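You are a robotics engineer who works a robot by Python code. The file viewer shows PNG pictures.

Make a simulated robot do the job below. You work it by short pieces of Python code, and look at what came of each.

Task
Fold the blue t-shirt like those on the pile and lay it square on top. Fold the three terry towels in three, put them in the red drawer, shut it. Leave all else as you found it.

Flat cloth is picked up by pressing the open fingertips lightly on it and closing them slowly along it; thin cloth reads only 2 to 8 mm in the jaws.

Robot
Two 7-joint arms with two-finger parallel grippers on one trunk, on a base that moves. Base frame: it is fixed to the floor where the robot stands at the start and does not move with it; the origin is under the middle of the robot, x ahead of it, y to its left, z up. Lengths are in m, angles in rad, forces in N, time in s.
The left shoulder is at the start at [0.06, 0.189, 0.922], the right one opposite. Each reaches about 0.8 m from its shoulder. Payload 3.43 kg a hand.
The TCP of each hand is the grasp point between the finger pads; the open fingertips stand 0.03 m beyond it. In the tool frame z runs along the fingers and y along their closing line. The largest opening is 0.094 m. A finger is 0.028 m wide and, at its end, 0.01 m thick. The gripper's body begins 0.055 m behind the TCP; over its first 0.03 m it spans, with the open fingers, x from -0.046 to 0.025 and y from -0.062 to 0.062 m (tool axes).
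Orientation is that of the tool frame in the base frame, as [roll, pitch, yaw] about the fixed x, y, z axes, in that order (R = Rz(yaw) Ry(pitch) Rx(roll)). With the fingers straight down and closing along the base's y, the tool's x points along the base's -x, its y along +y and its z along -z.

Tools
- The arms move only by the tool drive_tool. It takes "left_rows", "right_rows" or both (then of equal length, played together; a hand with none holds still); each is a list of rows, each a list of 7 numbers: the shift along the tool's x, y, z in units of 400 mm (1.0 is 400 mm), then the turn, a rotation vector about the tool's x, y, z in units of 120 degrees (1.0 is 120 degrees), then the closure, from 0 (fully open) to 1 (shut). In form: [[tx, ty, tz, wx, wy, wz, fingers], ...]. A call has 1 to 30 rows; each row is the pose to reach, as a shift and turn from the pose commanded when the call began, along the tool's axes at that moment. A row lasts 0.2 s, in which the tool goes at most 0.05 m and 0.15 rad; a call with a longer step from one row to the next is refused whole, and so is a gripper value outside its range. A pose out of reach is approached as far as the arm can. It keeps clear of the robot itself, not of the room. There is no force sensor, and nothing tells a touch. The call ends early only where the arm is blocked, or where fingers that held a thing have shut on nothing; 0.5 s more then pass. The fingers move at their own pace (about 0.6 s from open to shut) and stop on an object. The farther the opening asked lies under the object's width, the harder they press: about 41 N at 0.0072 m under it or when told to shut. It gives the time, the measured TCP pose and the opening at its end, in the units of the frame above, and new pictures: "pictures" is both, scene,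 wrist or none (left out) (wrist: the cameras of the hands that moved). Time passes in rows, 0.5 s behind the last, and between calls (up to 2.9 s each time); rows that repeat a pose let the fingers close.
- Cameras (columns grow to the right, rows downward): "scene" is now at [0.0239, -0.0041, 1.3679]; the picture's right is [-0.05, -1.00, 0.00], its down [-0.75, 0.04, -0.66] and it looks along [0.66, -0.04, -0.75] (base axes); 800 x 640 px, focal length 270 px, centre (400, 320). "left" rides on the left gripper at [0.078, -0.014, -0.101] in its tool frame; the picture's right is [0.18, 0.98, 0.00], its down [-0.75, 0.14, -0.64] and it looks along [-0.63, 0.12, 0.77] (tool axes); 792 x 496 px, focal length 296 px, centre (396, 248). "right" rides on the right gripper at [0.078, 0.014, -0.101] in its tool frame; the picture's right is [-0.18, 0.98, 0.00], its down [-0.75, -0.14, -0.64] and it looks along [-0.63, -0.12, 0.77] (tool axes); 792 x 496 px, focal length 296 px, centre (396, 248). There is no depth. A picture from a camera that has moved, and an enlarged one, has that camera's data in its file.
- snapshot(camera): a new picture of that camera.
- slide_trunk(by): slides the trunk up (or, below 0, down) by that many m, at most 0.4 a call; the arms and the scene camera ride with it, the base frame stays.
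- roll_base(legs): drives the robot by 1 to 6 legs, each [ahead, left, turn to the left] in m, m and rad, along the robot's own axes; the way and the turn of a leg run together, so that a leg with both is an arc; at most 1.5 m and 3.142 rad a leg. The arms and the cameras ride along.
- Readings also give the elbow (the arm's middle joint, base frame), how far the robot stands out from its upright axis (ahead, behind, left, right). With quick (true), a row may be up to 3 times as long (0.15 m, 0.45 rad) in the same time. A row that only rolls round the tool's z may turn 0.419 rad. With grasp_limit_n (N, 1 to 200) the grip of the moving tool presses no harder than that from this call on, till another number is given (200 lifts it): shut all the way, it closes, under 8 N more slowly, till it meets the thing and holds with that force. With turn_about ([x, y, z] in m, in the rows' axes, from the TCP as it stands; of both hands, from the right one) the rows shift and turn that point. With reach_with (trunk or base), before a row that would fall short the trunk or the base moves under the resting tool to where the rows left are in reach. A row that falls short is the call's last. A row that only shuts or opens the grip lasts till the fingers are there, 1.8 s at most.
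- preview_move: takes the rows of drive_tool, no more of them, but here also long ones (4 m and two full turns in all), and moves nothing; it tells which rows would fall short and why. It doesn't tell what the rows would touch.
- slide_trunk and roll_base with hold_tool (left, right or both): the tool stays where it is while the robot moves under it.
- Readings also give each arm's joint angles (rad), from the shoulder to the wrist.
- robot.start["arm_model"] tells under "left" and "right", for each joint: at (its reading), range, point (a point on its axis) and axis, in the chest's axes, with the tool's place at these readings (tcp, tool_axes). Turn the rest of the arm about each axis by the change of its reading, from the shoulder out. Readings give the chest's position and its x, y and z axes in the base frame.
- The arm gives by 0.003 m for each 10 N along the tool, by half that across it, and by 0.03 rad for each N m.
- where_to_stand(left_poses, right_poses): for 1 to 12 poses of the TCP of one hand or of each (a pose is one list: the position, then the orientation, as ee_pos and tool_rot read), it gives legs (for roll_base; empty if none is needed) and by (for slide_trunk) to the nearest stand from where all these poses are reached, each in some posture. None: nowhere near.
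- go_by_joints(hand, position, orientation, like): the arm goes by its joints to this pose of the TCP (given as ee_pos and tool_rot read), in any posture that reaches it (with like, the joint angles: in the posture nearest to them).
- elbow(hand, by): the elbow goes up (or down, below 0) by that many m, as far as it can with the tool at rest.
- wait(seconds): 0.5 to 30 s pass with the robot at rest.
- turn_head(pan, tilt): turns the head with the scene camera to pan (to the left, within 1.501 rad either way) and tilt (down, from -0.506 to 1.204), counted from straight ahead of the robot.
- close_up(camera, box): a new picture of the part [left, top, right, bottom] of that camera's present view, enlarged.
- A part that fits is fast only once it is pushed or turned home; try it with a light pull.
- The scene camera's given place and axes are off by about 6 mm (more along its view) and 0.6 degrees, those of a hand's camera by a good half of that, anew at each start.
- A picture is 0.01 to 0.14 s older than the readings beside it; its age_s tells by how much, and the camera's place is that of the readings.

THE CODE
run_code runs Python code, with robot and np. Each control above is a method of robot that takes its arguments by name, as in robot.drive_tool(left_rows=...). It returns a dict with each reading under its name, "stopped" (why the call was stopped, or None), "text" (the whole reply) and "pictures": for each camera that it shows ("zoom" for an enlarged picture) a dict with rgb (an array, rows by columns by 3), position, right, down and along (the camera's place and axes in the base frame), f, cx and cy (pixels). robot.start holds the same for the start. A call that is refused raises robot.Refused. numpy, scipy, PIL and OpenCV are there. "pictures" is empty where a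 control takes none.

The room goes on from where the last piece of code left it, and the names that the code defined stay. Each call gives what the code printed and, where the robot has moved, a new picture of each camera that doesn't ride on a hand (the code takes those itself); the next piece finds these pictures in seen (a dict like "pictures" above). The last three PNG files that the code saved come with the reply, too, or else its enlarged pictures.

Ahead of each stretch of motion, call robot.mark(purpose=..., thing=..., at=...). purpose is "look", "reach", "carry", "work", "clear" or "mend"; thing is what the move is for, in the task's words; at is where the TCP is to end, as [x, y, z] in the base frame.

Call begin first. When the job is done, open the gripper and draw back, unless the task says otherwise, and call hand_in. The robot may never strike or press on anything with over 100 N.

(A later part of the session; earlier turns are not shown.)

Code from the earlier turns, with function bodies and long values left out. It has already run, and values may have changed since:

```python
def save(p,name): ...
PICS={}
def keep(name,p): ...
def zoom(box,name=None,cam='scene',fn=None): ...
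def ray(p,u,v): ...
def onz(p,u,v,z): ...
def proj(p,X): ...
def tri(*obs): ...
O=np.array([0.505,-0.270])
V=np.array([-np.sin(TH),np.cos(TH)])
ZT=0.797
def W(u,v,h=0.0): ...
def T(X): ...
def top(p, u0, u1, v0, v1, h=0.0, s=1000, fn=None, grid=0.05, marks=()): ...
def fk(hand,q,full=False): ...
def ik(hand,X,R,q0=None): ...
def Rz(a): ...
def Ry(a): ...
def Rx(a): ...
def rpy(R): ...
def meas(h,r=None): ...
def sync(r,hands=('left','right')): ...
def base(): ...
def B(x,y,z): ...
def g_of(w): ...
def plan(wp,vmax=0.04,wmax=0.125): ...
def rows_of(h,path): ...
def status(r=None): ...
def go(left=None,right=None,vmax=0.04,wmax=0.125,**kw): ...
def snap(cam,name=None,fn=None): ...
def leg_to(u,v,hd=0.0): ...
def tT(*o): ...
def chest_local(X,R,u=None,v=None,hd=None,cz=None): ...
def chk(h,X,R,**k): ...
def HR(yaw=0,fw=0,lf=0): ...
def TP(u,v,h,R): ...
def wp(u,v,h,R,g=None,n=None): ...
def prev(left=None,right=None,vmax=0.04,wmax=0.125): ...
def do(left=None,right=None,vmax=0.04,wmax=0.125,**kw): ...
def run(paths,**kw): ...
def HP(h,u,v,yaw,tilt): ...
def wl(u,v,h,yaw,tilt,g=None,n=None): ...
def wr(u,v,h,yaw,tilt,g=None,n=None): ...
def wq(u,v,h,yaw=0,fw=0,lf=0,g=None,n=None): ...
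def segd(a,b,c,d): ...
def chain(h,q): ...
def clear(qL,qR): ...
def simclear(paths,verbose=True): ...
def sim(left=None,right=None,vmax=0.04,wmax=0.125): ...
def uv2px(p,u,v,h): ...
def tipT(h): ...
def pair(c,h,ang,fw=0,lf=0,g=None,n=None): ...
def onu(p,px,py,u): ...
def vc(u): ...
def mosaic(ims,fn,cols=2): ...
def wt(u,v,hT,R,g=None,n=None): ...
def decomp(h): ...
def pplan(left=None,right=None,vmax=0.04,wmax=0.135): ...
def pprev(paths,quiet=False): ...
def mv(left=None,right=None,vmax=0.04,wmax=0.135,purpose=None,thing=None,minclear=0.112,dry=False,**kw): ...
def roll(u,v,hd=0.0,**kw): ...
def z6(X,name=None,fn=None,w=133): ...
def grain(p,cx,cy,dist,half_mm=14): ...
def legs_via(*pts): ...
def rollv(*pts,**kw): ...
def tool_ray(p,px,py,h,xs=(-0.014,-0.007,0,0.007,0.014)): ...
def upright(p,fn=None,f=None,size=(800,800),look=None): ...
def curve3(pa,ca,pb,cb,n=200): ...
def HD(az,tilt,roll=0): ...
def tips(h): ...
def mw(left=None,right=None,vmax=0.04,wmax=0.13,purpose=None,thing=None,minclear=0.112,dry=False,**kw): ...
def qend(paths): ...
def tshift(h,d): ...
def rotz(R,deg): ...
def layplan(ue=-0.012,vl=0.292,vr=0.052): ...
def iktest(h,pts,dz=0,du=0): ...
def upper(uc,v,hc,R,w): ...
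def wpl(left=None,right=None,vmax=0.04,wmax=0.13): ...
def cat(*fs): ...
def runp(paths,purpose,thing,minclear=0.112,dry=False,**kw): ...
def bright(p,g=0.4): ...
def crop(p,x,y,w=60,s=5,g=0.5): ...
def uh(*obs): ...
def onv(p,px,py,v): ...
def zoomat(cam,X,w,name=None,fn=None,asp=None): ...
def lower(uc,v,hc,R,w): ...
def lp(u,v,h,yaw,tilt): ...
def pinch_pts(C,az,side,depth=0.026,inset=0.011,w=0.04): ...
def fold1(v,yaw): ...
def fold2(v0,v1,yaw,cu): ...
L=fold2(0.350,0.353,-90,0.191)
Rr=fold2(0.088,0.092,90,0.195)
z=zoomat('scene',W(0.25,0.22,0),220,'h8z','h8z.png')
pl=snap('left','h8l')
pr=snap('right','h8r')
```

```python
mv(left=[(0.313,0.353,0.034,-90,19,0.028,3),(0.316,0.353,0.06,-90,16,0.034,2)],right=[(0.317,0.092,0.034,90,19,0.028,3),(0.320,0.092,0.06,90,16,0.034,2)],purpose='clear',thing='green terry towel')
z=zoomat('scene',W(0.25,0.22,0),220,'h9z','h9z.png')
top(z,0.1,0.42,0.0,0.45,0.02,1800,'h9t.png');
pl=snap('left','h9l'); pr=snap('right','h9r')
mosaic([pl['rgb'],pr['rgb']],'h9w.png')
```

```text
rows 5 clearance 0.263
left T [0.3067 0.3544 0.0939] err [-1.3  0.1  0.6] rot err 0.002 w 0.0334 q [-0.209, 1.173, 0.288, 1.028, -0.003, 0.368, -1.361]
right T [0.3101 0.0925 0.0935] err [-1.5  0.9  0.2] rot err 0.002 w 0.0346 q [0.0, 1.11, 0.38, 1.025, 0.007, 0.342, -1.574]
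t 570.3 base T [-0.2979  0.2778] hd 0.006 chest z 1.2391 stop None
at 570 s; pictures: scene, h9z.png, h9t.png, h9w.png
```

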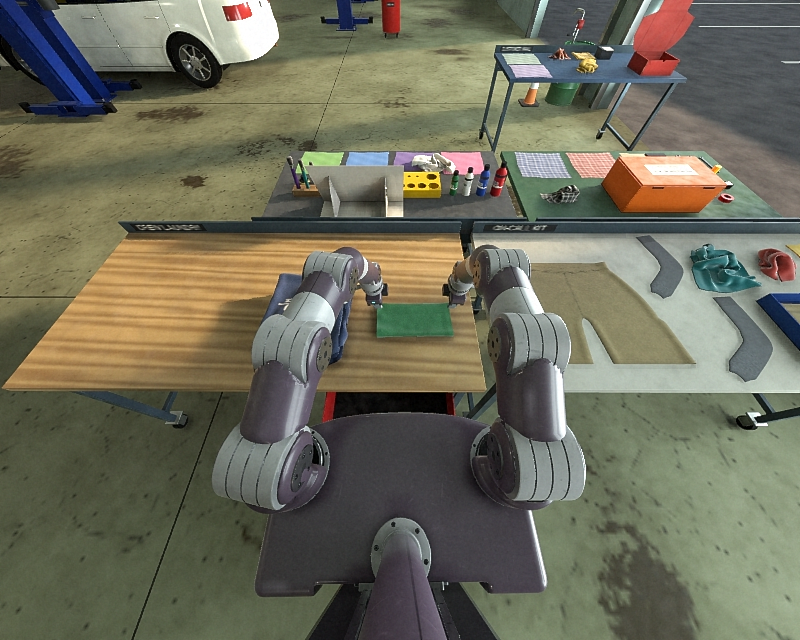

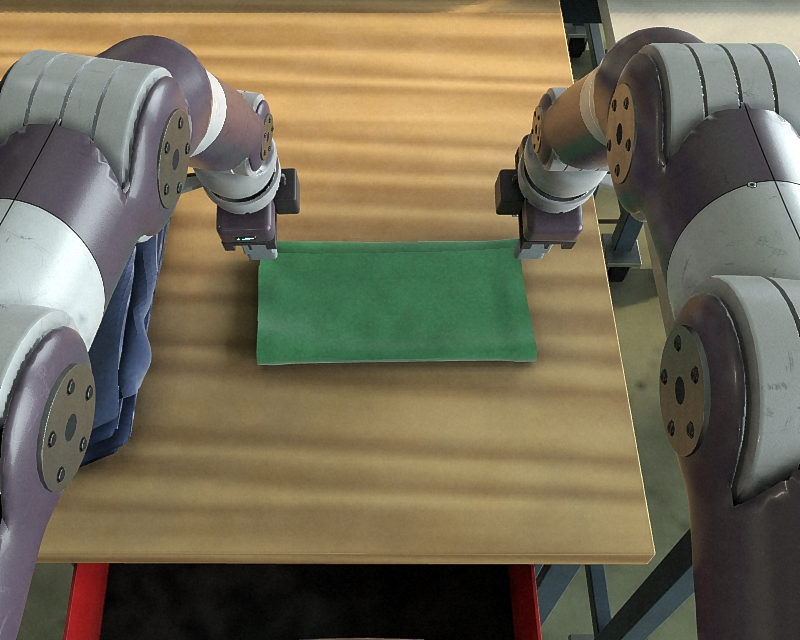

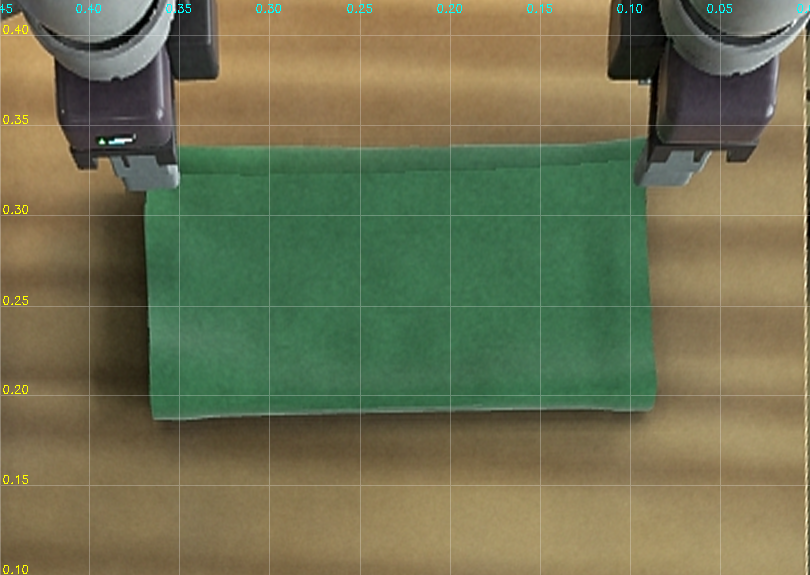

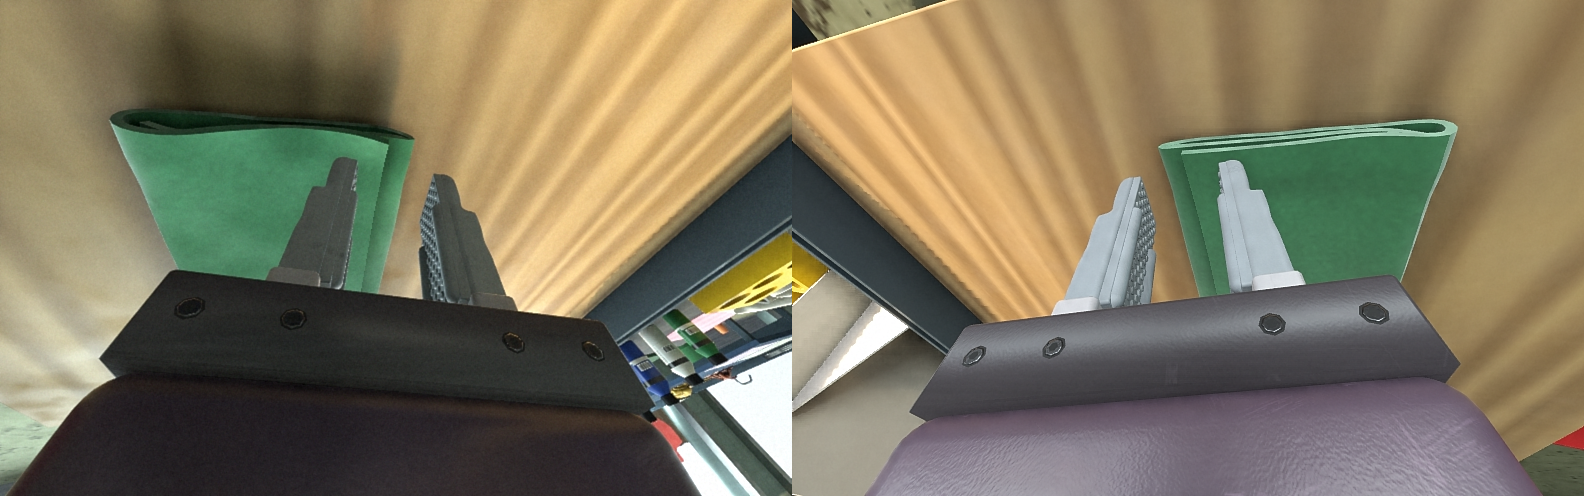

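```python
mv(left=[(0.270,0.314,0.04,-90,0,0.05),(0.266,0.313,0.009,-90,0,0.05,4)],right=[(0.274,0.141,0.04,90,0,0.05),(0.271,0.142,0.009,90,0,0.05,4)],purpose='reach',thing='green terry towel')
pl=snap('left','i0l'); pr=snap('right','i0r')
mosaic([pl['rgb'],pr['rgb']],'i0w.png')
```

```text
rows 7 clearance 0.171
left T [0.2647 0.3125 0.0444] err [-1.4 -0.2  0.9] rot err 0.002 w 0.0498 q [-0.304, 1.445, 0.15, 0.791, -0.002, 0.752, -1.269]
right T [0.27   0.1424 0.045 ] err [-0.9  0.7  1.5] rot err 0.002 w 0.0505 q [-0.099, 1.337, 0.267, 0.855, -0.002, 0.681, -1.464]
t 572.1 base T [-0.2979  0.2778] hd 0.006 chest z 1.2393 stop None
at 572 s; pictures: scene, i0w.png
```

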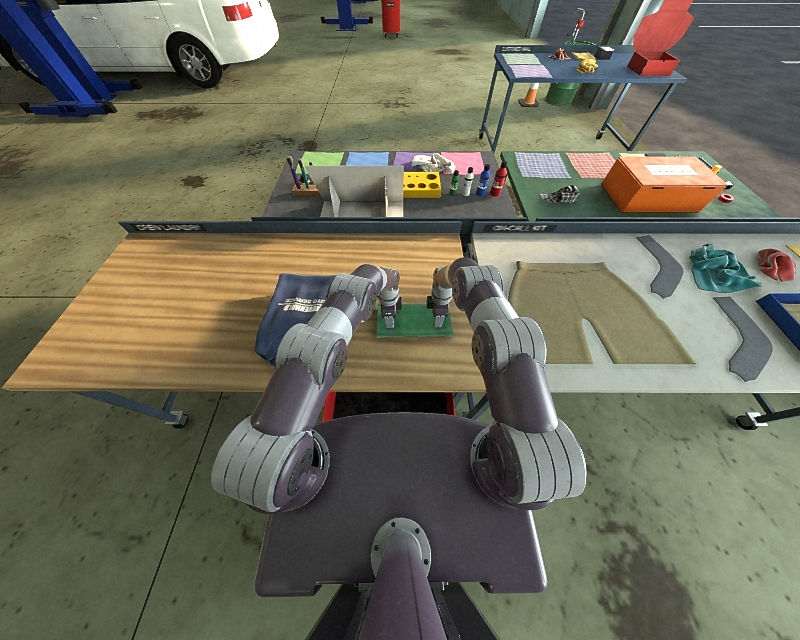

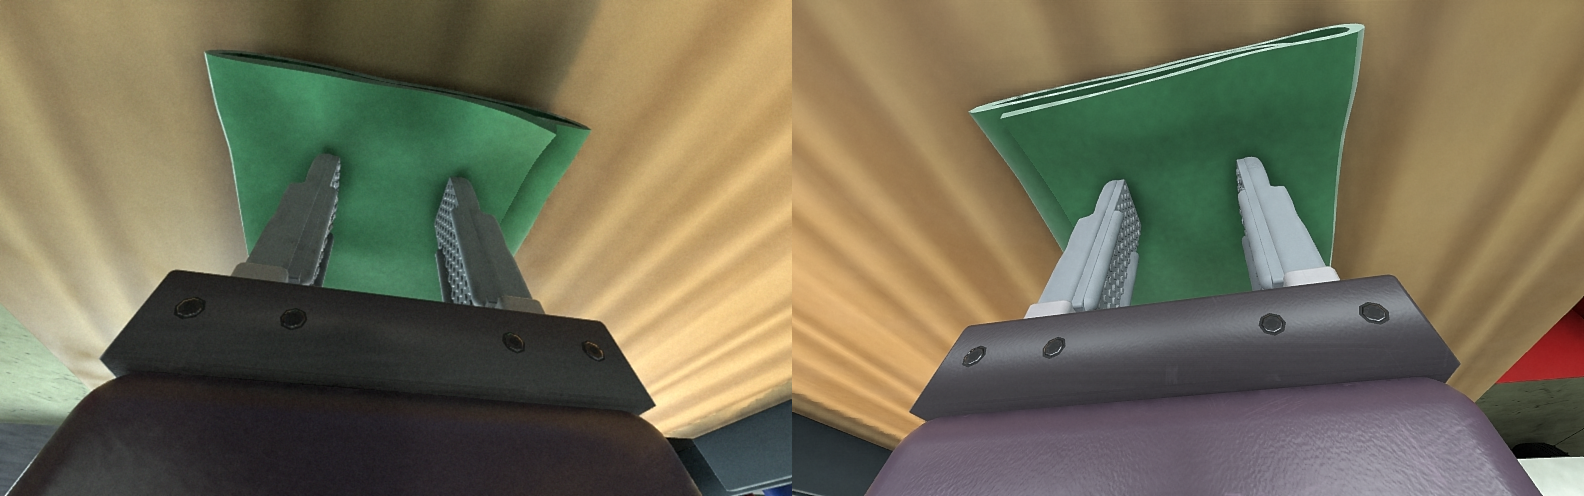

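```python
robot.mark(purpose='carry',thing='green terry towel',at=[float(x) for x in W(0.04,0.36,0.044)])
roll(-0.525,0.333,-0.006)
z=zoomat('scene',W(0.03,0.28,0),220,'i1z','i1z.png')
top(z,-0.12,0.2,0.05,0.5,0.012,1800,'i1t.png');
pl=snap('left','i1l'); pr=snap('right','i1r')
mosaic([pl['rgb'],pr['rgb']],'i1w.png')
```

```text
left T [0.0372 0.361  0.0441] err [0. 0. 0.] rot err 0.000 w 0.0498 q [-0.304, 1.445, 0.15, 0.791, -0.002, 0.752, -1.269]
right T [0.0399 0.1904 0.0445] err [0. 0. 0.] rot err 0.000 w 0.0505 q [-0.098, 1.333, 0.271, 0.857, 0.0, 0.677, -1.466]
t 574.2 base T [-0.5271  0.3322] hd -0.006 chest z 1.2391 stop None
at 574 s; pictures: scene, i1z.png, i1t.png, i1w.png
```

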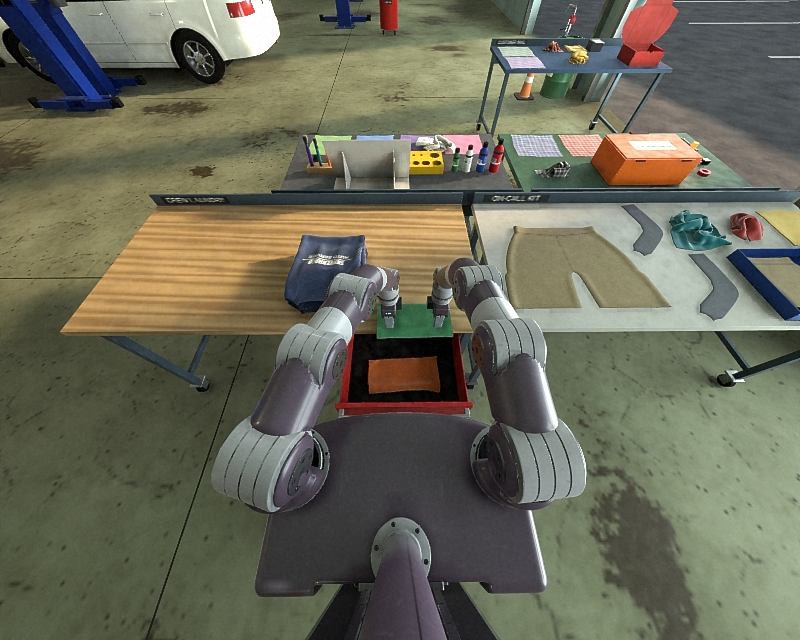

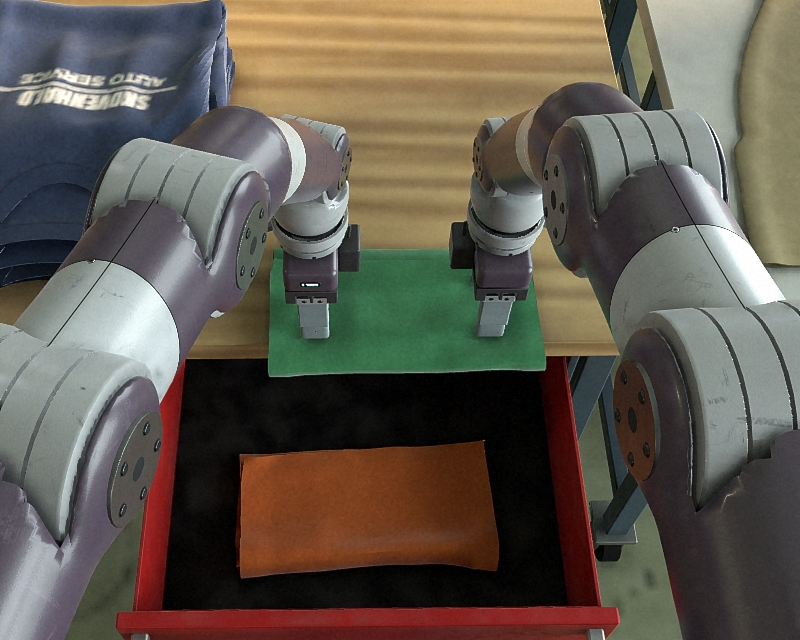

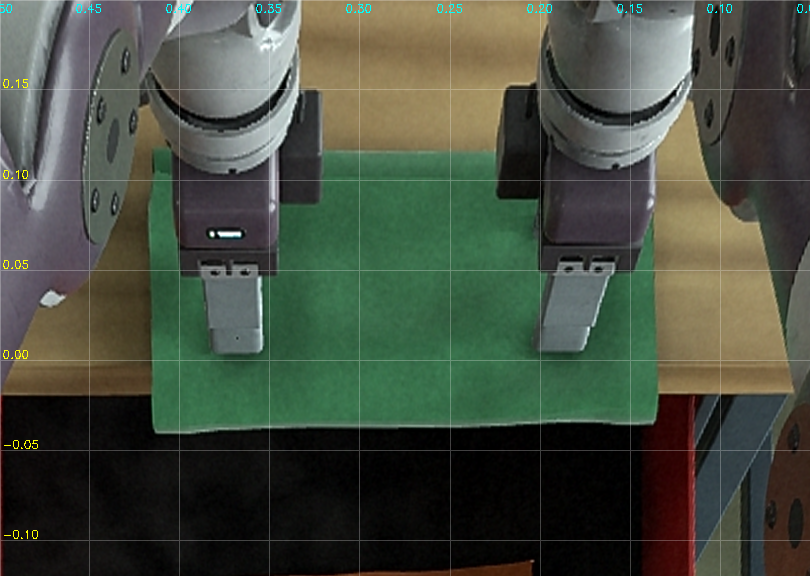

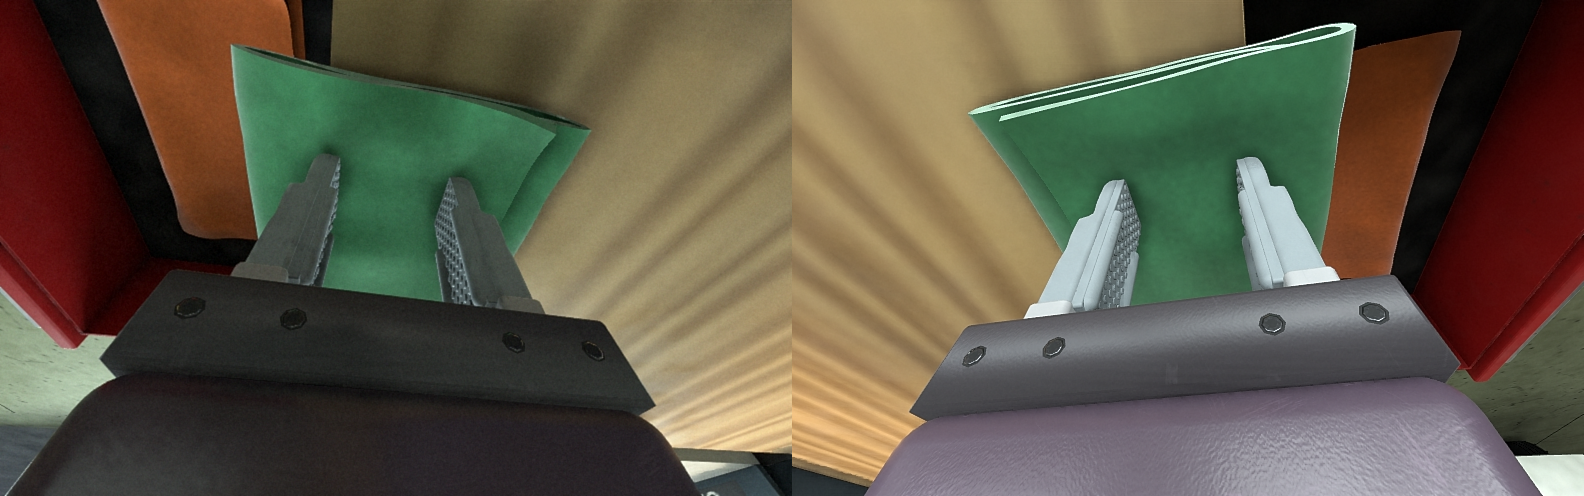

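```python
RL=HD(-3,78,-90); RR=HD(0,78,90)
pa=cat(lambda: pplan(left=[(0.033,0.361,0.035,-90,4,0.05,2),(-0.05,0.361,0.065,-90,48,0.06)],right=[(0.036,0.19,0.035,90,4,0.05,2),(-0.048,0.19,0.065,90,48,0.06)]),
       lambda: wpl(left=[((-0.072,0.361,0.035),HD(-4,66,-90),0.06),((-0.068,0.361,0.008),RL,0.06)],right=[((-0.070,0.19,0.035),HD(-2,66,90),0.06),((-0.066,0.19,0.008),RR,0.06)]))
runp(pa,'reach','green terry towel',dry=True)
```

```text
rows 14 clearance 0.133
left [-0.71  1.46  0.85  1.06  0.65 -1.54 -1.43]
right [-0.27  1.41  1.03  1.02  0.26 -1.67 -1.49]
at 574 s; pictures: scene
```

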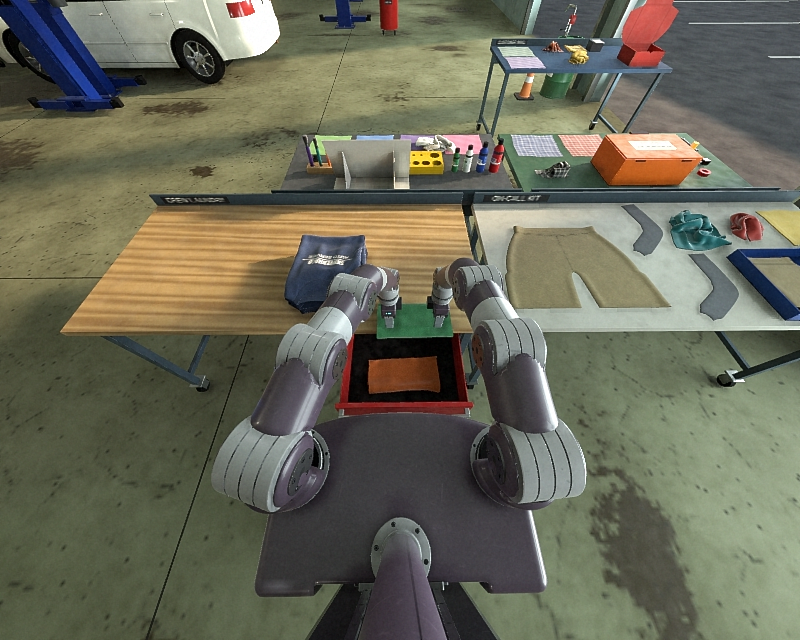

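```python
pa=cat(lambda: pplan(left=[(0.034,0.361,0.04,-90,3,0.05,2),(-0.05,0.361,0.068,-90,48,0.06)],right=[(0.037,0.19,0.04,90,3,0.05,2),(-0.048,0.19,0.068,90,48,0.06)]),
       lambda: wpl(left=[((-0.072,0.361,0.035),HD(-4,66,-90),0.06),((-0.068,0.361,0.008),RL,0.06)],right=[((-0.070,0.19,0.035),HD(-2,66,90),0.06),((-0.066,0.19,0.008),RR,0.06)]))
runp(pa,'reach','green terry towel')
pl=snap('left','i2l'); pr=snap('right','i2r')
a=upright(pl); b=upright(pr)
PICS['i2lu']=a; PICS['i2ru']=b
mosaic([a['rgb'],b['rgb']],'i2w.png') if isinstance(a,dict) else mosaic([a,b],'i2w.png')
z=zoomat('scene',W(0.0,0.28,0),220,'i2z','i2z.png')
```

```text
rows 14 clearance 0.133
left T [-0.0978  0.3621  0.0148] err [-0.6 -0.3  0.6] rot err 0.005 w 0.0597 q [-0.719, 1.438, 0.894, 1.026, 0.656, -1.539, -1.436]
right T [-0.096   0.1901  0.0146] err [-0.6  0.3  0.4] rot err 0.005 w 0.0597 q [-0.267, 1.382, 1.089, 0.979, 0.253, -1.663, -1.489]
t 577.6 base T [-0.5273  0.3321] hd -0.006 chest z 1.2392 stop None
at 578 s; pictures: scene, i2w.png, i2z.png
```

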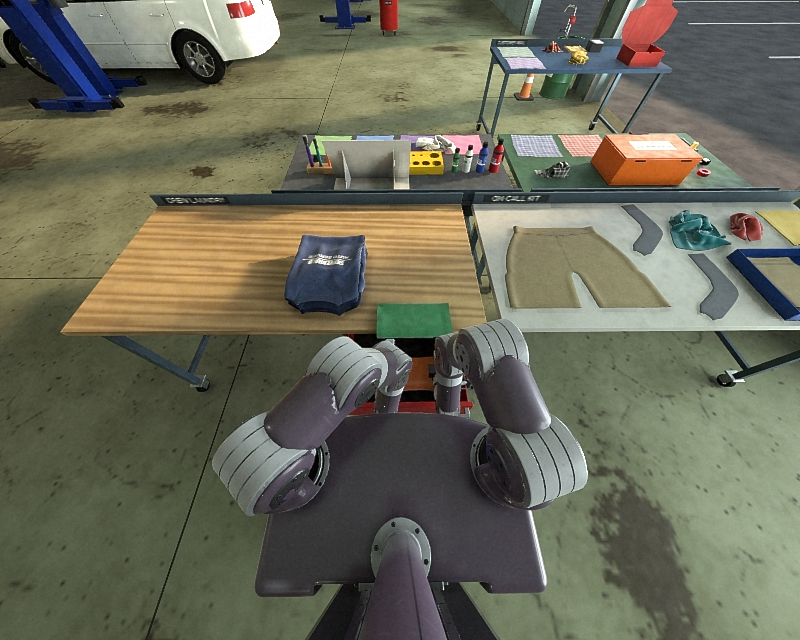

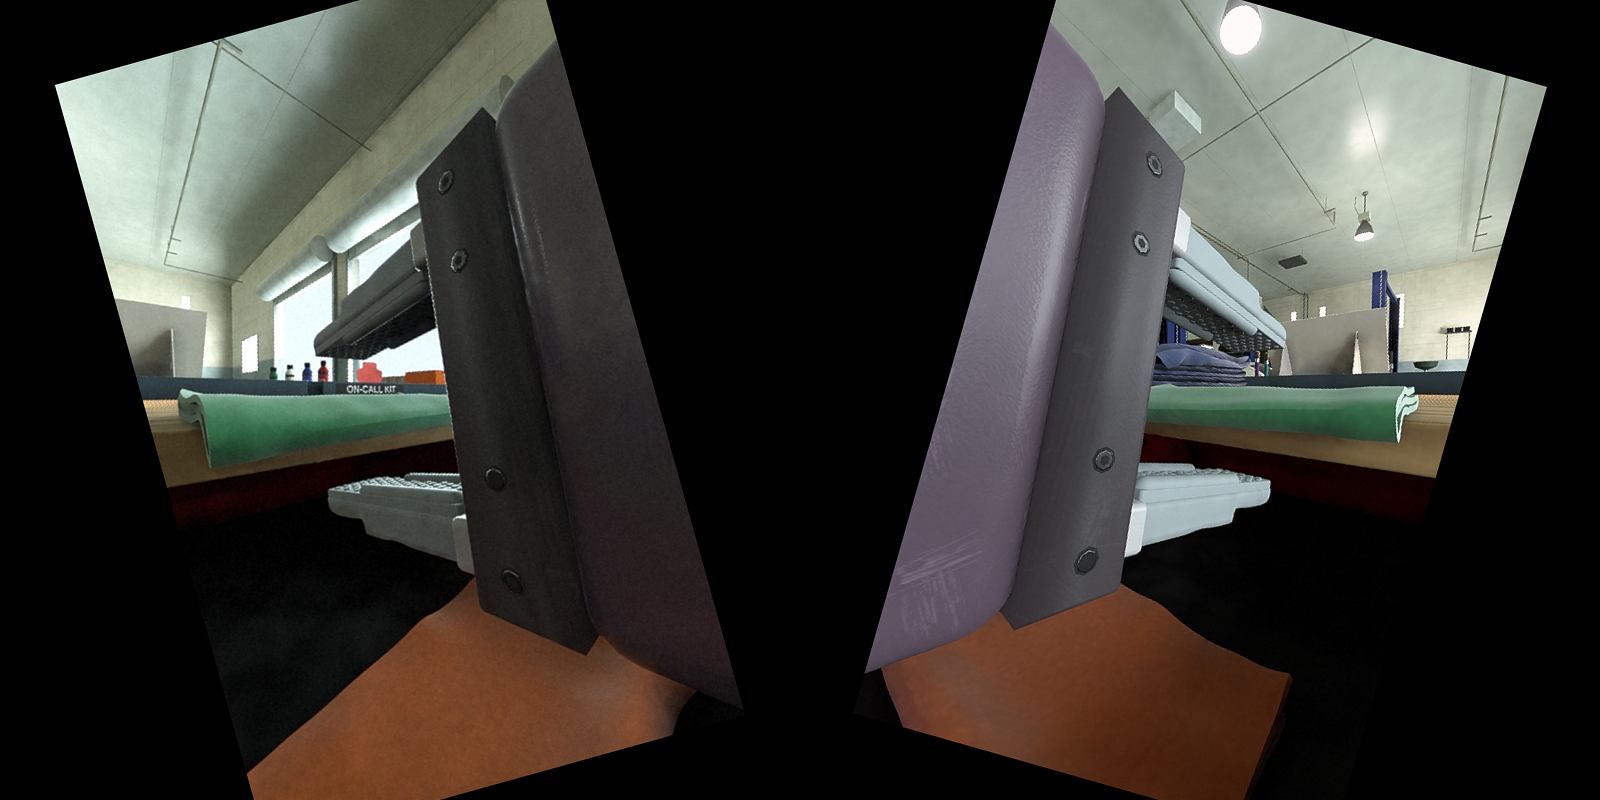

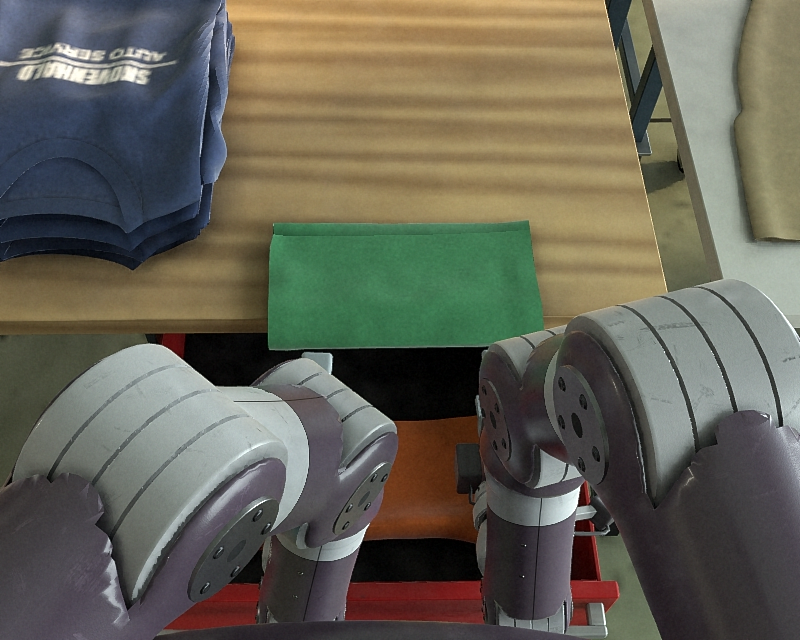

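```python
print(type(PICS['i2lu']))
print(tT((PICS['i2lu'],210,465),(PICS['i2z'],268,350)))
print(onu(PICS['i2lu'],210,465,-0.033),onu(PICS['i2ru'],597,441,-0.03))
for px in [(330,440),(260,452)]: print('L',onu(PICS['i2lu'],*px,-0.033))
for px in [(470,432),(540,436)]: print('R',onu(PICS['i2ru'],*px,-0.03))
print(onu(PICS['i2lu'],170,432,0.003),onu(PICS['i2lu'],170,487,0.003),onu(PICS['i2ru'],630,450,0.003),onu(PICS['i2ru'],630,478,0.003))
z=PICS['i2z']
for nm,px in (('orange far',(440,418)),('orange near',(420,539))): print(nm,T(onz(z,*px,ZT-0.125)))
z=PICS['i1z']
for px in [(240,454),(485,441),(498,570),(241,577)]: print(T(onz(z,*px,ZT-0.125)))
```

```text
<class 'dict'>
(array([-0.0245,  0.4172, -0.0161]), [0.0004, 0.0004])
[-0.033   0.4182 -0.0143] [-0.03    0.1272 -0.0044]
L [-0.033   0.3552 -0.0099]
L [-0.033   0.3959 -0.0114]
R [-0.03    0.1924 -0.0063]
R [-0.03    0.1524 -0.0046]
[ 0.003   0.43   -0.0015] [ 0.003   0.4307 -0.031 ] [ 0.003   0.1155 -0.0126] [ 0.003   0.1151 -0.0277]
orange far [-0.0524  0.2329 -0.125 ]
orange near [-0.1893  0.2613 -0.125 ]
[-0.0628  0.4551 -0.125 ]
[-0.0491  0.1828 -0.125 ]
[-0.195   0.1809 -0.125 ]
[-0.2003  0.4466 -0.125 ]
at 578 s; pictures: none, as the robot has not moved
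```

```python
mw(left=[((-0.04,0.361,0.0),RL,0.06,2),((-0.009,0.361,-0.001),RL,0.06,2),((-0.007,0.361,0.007),RL,0.0,6),(None,None,0.0,1)],
   right=[((-0.038,0.19,0.002),RR,0.06,2),((-0.006,0.19,0.001),RR,0.06,2),((-0.004,0.19,0.008),RR,0.0,6),(None,None,0.0,1)],purpose='reach',thing='green terry towel')
pl=snap('left','i3l'); pr=snap('right','i3r')
a=upright(pl); b=upright(pr)
mosaic([a['rgb'],b['rgb']],'i3w.png')
z=zoomat('scene',W(0.0,0.28,0),220,'i3z','i3z.png')
```

```text
rows 11 clearance 0.152
left T [-0.0366  0.3626  0.0137] err [-0.3  0.1  0.5] rot err 0.004 w 0.008 q [-0.571, 1.482, 0.787, 0.944, 0.524, -1.429, -1.536]
right T [-0.0335  0.1898  0.0151] err [-0.2 -0.1  0.9] rot err 0.005 w 0.008 q [-0.197, 1.405, 0.969, 0.909, 0.183, -1.504, -1.541]
t 581.1 base T [-0.5273  0.3321] hd -0.006 chest z 1.2391 stop None
at 581 s; pictures: scene, i3w.png, i3z.png
```

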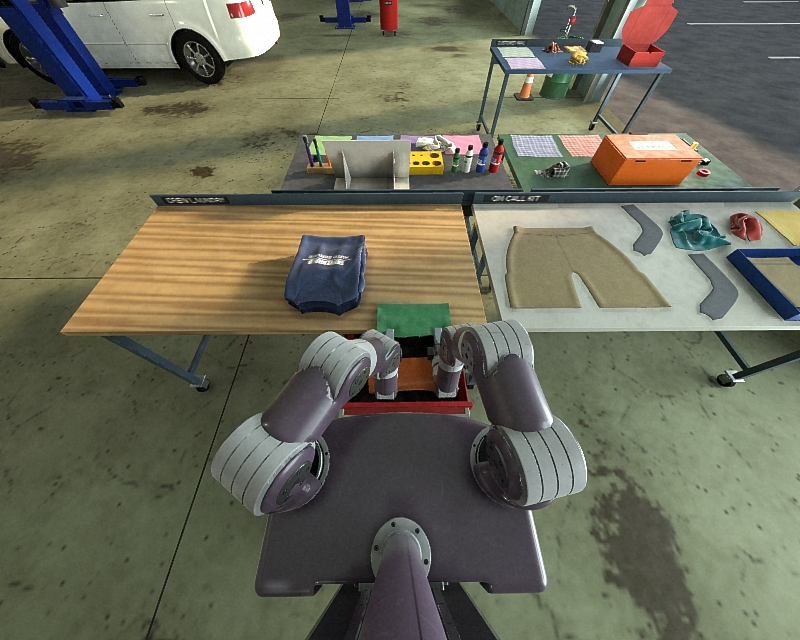

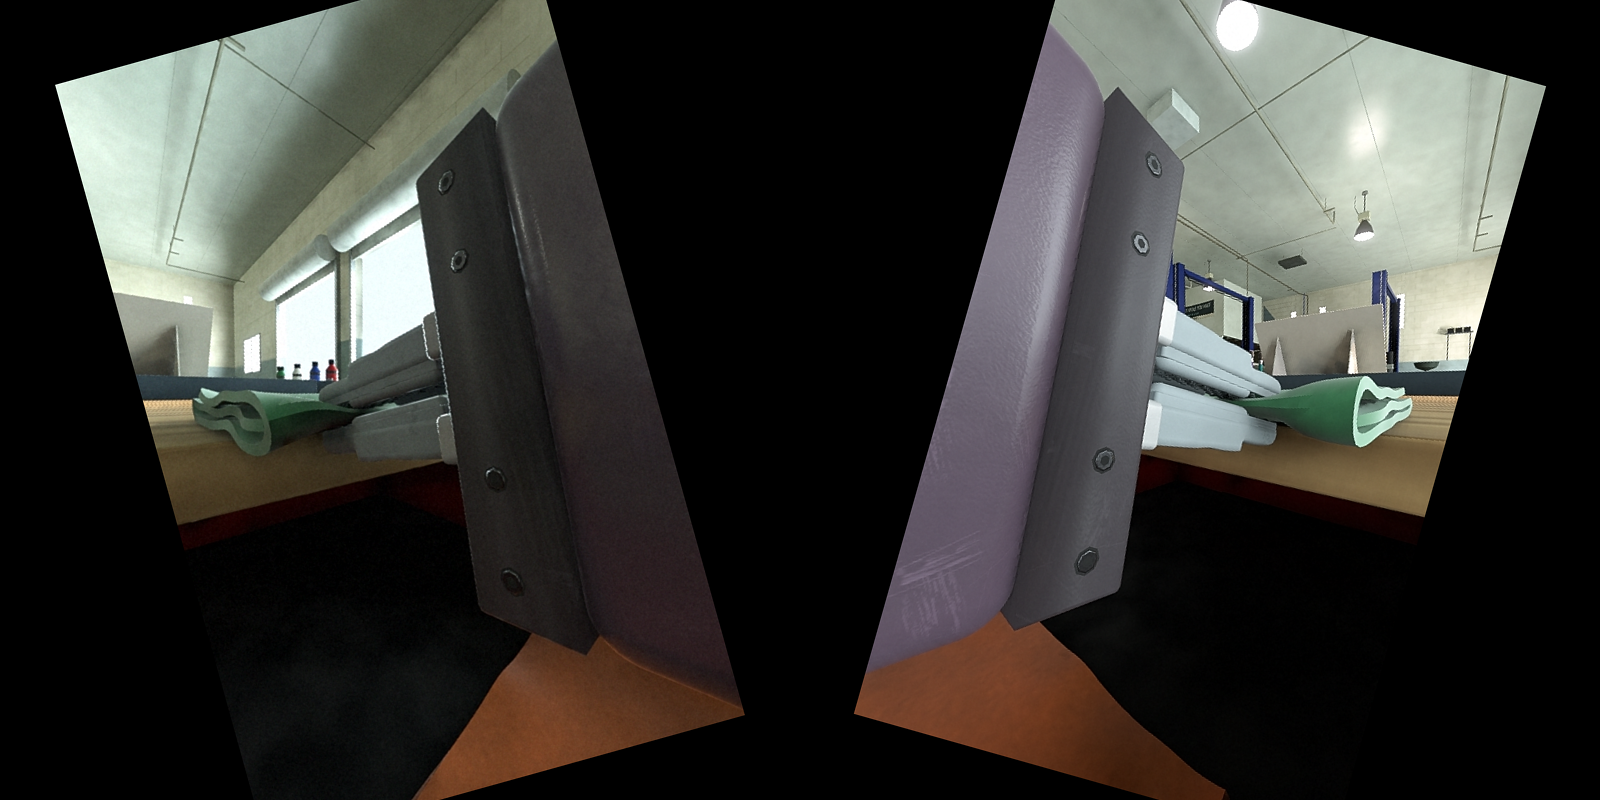

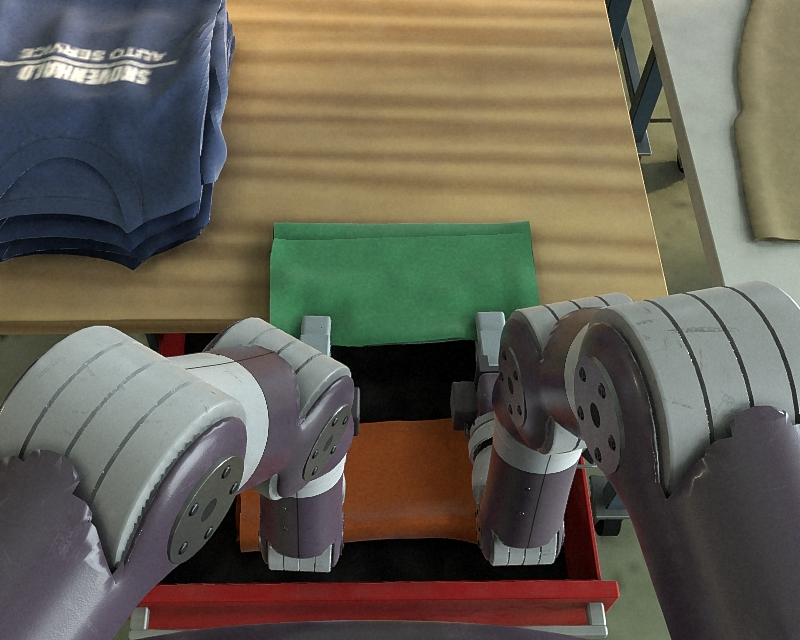

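```python
pa=cat(lambda: wpl(left=[((-0.042,0.368,0.042),HD(-4,62,-90),0.0,4)],right=[((-0.038,0.197,0.043),HD(-2,62,90),0.0,4)]),
       lambda: pplan(left=[(-0.078,0.392,0.068,-90,42,0,4),(-0.066,0.402,0.035,-90,35,0,3)],right=[(-0.072,0.221,0.068,90,42,0,4),(-0.060,0.231,0.035,90,35,0,3)]))
runp(pa,'carry','green terry towel')
pl=snap('left','i4l'); pr=snap('right','i4r')
a=upright(pl); b=upright(pr); PICS['i4lu']=a; PICS['i4ru']=b
mosaic([a['rgb'],b['rgb']],'i4w.png')
z=zoomat('scene',W(-0.05,0.3,-0.05),220,'i4z','i4z.png')
```

```text
rows 11 clearance 0.151
left T [-0.0832  0.4062  0.0649] err [-0.8 -0.5  0.8] rot err 0.005 w 0.0076 q [-0.29, 0.803, 0.848, 1.583, 0.003, -0.709, -1.283]
right T [-0.0774  0.2286  0.0646] err [-0.3  1.3  0.5] rot err 0.004 w 0.0076 q [-0.222, 0.757, 0.929, 1.518, 0.007, -0.679, -1.365]
t 583.8 base T [-0.5273  0.3321] hd -0.006 chest z 1.2393 stop None
at 586 s; pictures: scene, i4w.png, i4z.png
```

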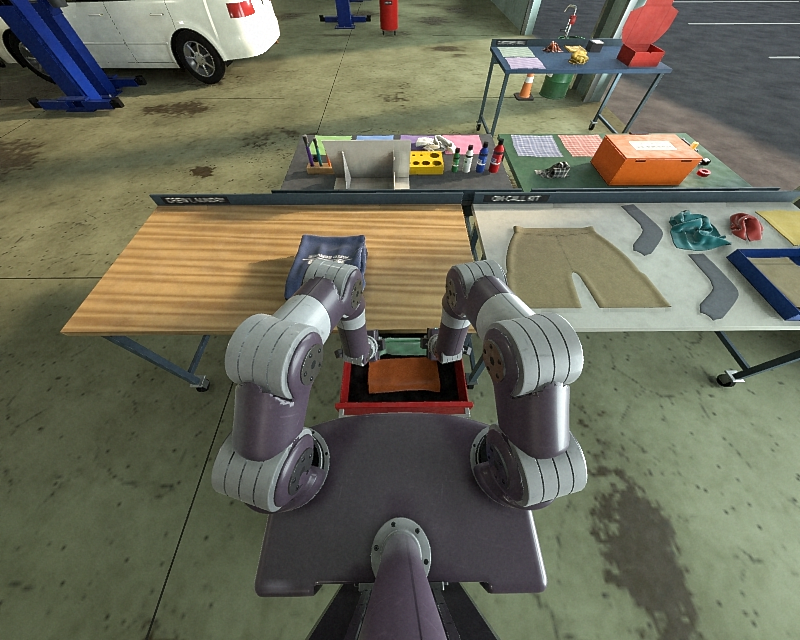

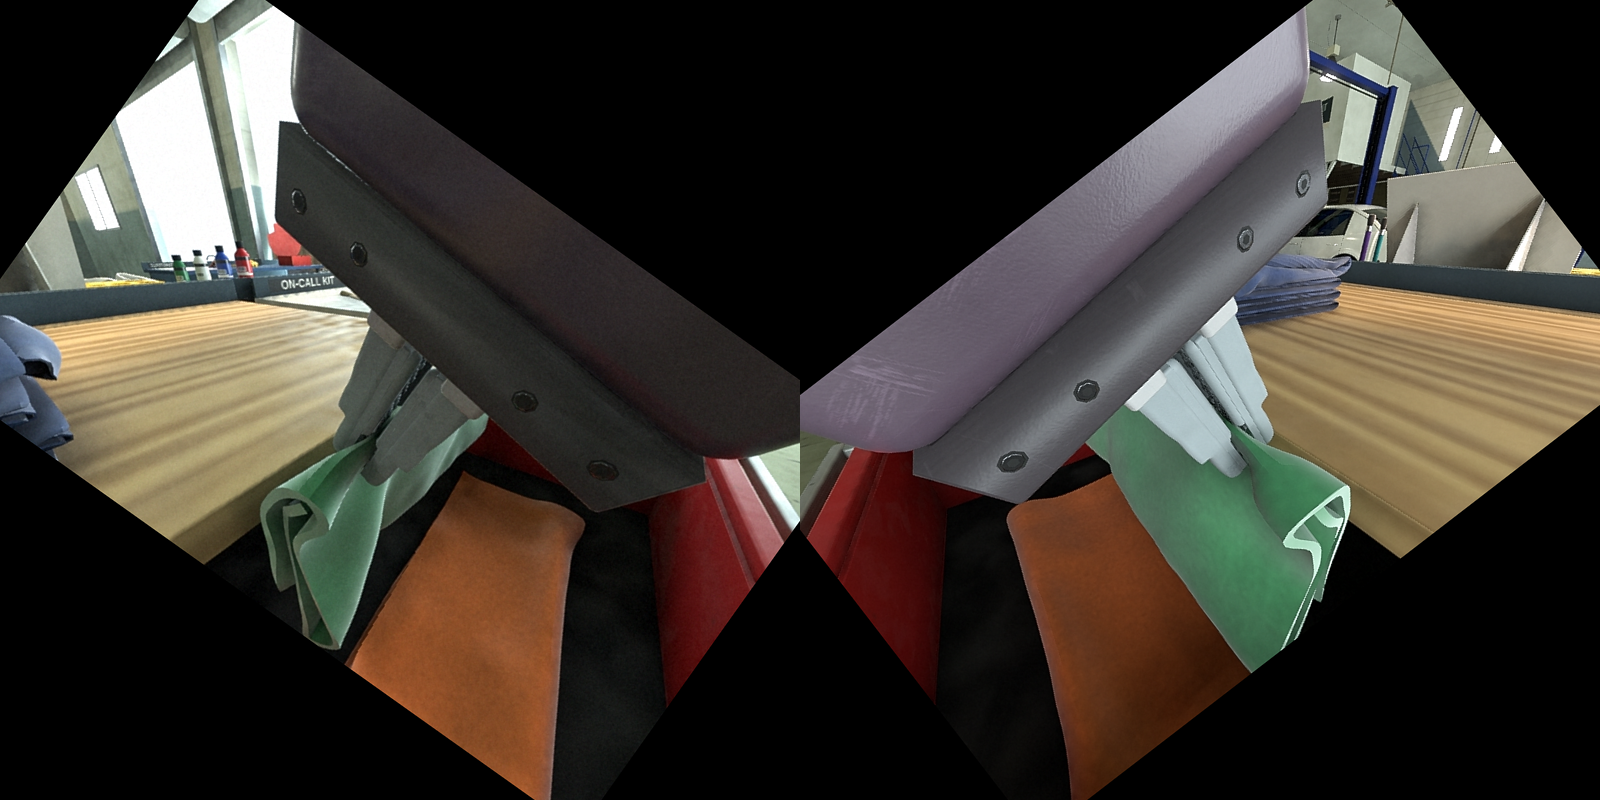

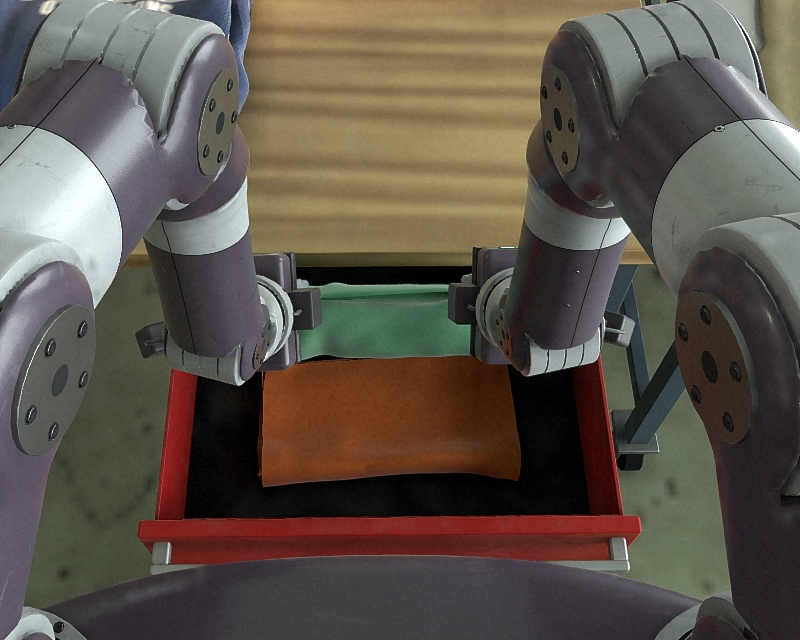

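```python
def onv(p,px,py,v):
    o,d=ray(p,px,py); t=(v-(o[:2]-O)@V)/(d[:2]@V); return T(o+d*t)
for v in (0.445,0.45,0.455,0.46): print(onv(PICS['i4lu'],328,648,v))
for v in (0.18,0.175,0.17): print(onv(PICS['i4ru'],487,652,v))
for h in (-0.07,-0.085,-0.1): print(T(onz(PICS['i4z'],400,357,ZT+h)))
print('orange', tT((PICS['i4lu'],466,472),(PICS['i1z'],485,441)), tT((PICS['i4lu'],585,520),(PICS['i1z'],498,570)), tT((PICS['i4ru'],208,515),(PICS['i1z'],241,577)))
```

```text
[-0.0593  0.445  -0.0939]
[-0.0676  0.45   -0.0733]
[-0.0758  0.455  -0.0527]
[-0.0841  0.46   -0.0322]
[-0.0427  0.18   -0.114 ]
[-0.0549  0.175  -0.0843]
[-0.0672  0.17   -0.0546]
[-0.0821  0.3039 -0.07  ]
[-0.0753  0.3035 -0.085 ]
[-0.0685  0.303  -0.1   ]
orange (array([-0.0444,  0.1802, -0.1469]), [0.0049, 0.0049]) (array([-0.1908,  0.1789, -0.15  ]), [0.0039, 0.0039]) (array([-0.1899,  0.4507, -0.148 ]), [0.0035, 0.0035])
at 586 s; pictures: none, as the robot has not moved
```

```python
pts=[(-0.064,-0.006,33,3),(-0.082,-0.022,30,2),(-0.108,-0.040,26,2),(-0.132,-0.060,21,2)]
mv(left=[(u,0.402,h,-90,t,0,n) for u,h,t,n in pts],right=[(u+0.009,0.231,h,90,t,0,n) for u,h,t,n in pts],purpose='carry',thing='green terry towel')
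pl=snap('left','i5l'); pr=snap('right','i5r')
a=upright(pl); b=upright(pr); PICS['i5lu']=a; PICS['i5ru']=b
mosaic([a['rgb'],b['rgb']],'i5w.png')
z=zoomat('scene',W(-0.1,0.3,-0.1),200,'i5z','i5z.png')
```

```text
rows 9 clearance 0.177
left T [-0.1423  0.4051 -0.0273] err [-0.3 -0.5  0.2] rot err 0.008 w 0.0076 q [-0.346, 1.066, 0.822, 1.421, 0.021, -0.539, -1.236]
right T [-0.1331  0.2288 -0.0269] err [0.5 0.3 0.6] rot err 0.007 w 0.0076 q [-0.257, 1.026, 0.895, 1.356, 0.007, -0.508, -1.325]
t 591.1 base T [-0.5273  0.3321] hd -0.006 chest z 1.2393 stop None
at 591 s; pictures: scene, i5w.png, i5z.png
```

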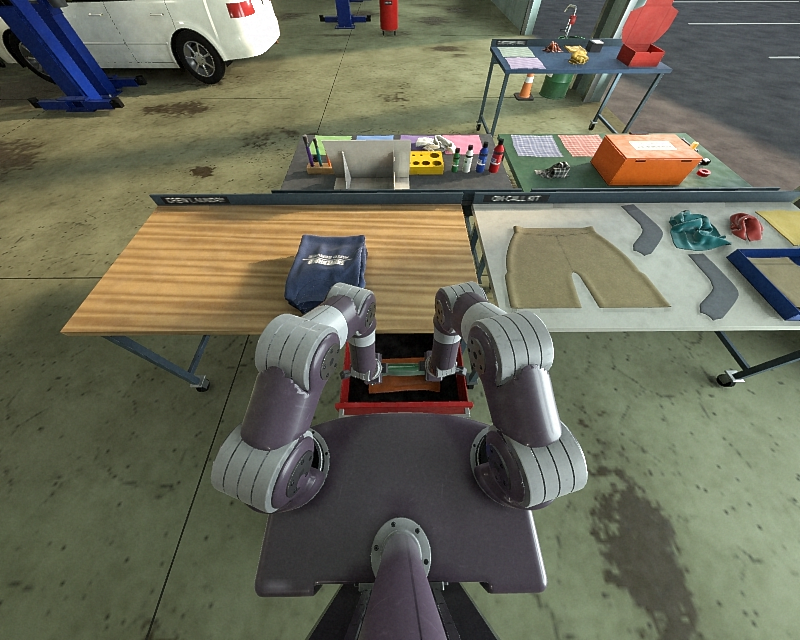

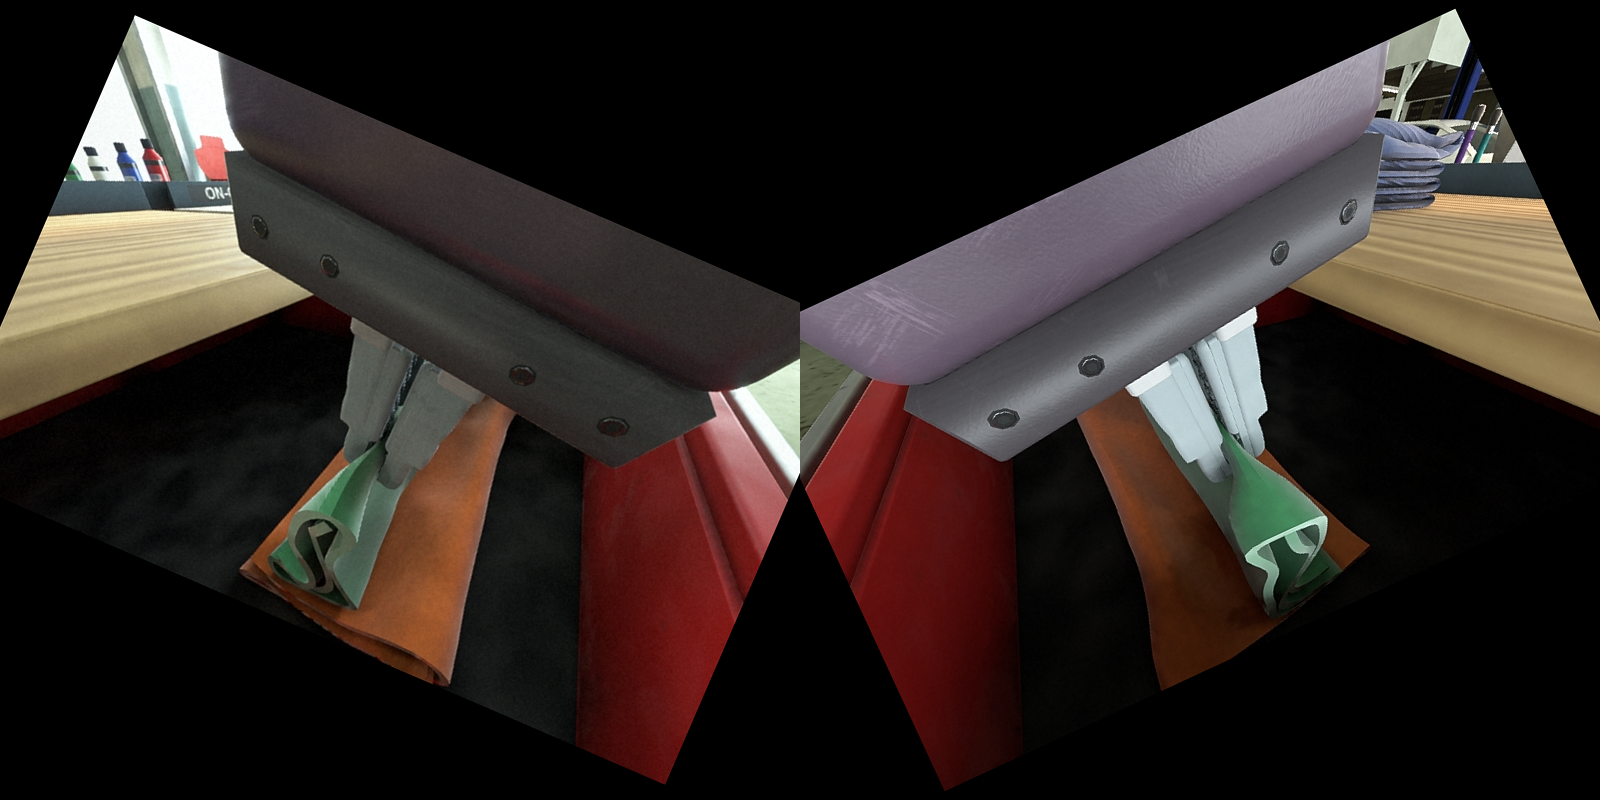

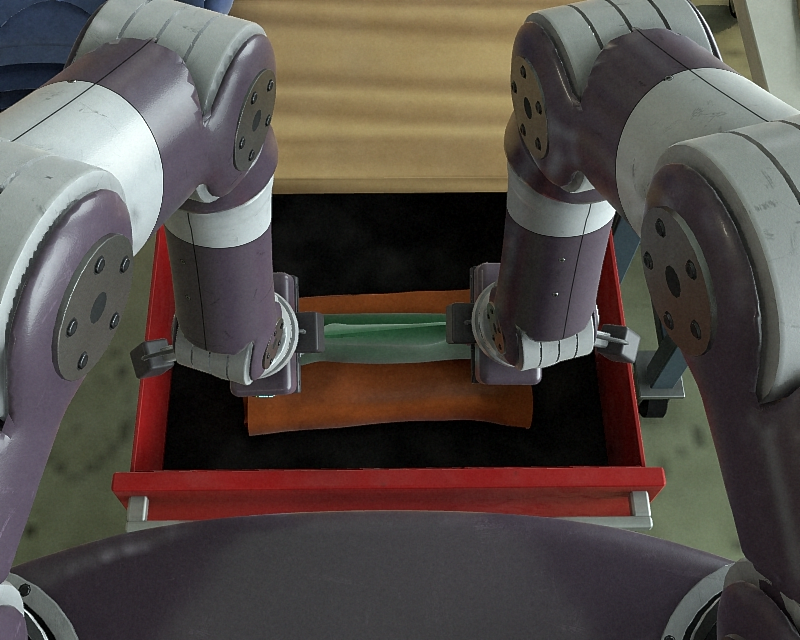

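```python
pts=[(-0.143,-0.080,22,2),(-0.149,-0.102,20,3)]
mv(left=[(u,0.402,h,-90,t,0,n) for u,h,t,n in pts],right=[(u+0.006,0.231,h,90,t,0,n) for u,h,t,n in pts],purpose='carry',thing='green terry towel')
pl=snap('left','i6l'); pr=snap('right','i6r')
a=upright(pl); b=upright(pr); PICS['i6lu']=a; PICS['i6ru']=b
mosaic([bright(a,0.6) if not isinstance(bright(a,0.6),dict) else bright(a,0.6)['rgb'],bright(b,0.6) if not isinstance(bright(b,0.6),dict) else bright(b,0.6)['rgb']],'i6w.png')
z=zoomat('scene',W(-0.1,0.3,-0.1),160,'i6z','i6z.png')
```

```text
rows 5 clearance 0.177
left T [-0.1582  0.4058 -0.069 ] err [0.4 0.1 0.3] rot err 0.006 w 0.0076 q [-0.361, 1.216, 0.815, 1.307, 0.017, -0.55, -1.216]
right T [-0.1529  0.2288 -0.0688] err [0.1 0.5 0.5] rot err 0.008 w 0.0076 q [-0.271, 1.178, 0.894, 1.251, 0.002, -0.538, -1.314]
t 592.8 base T [-0.5273  0.3321] hd -0.006 chest z 1.2394 stop None
at 593 s; pictures: scene, i6w.png, i6z.png
```

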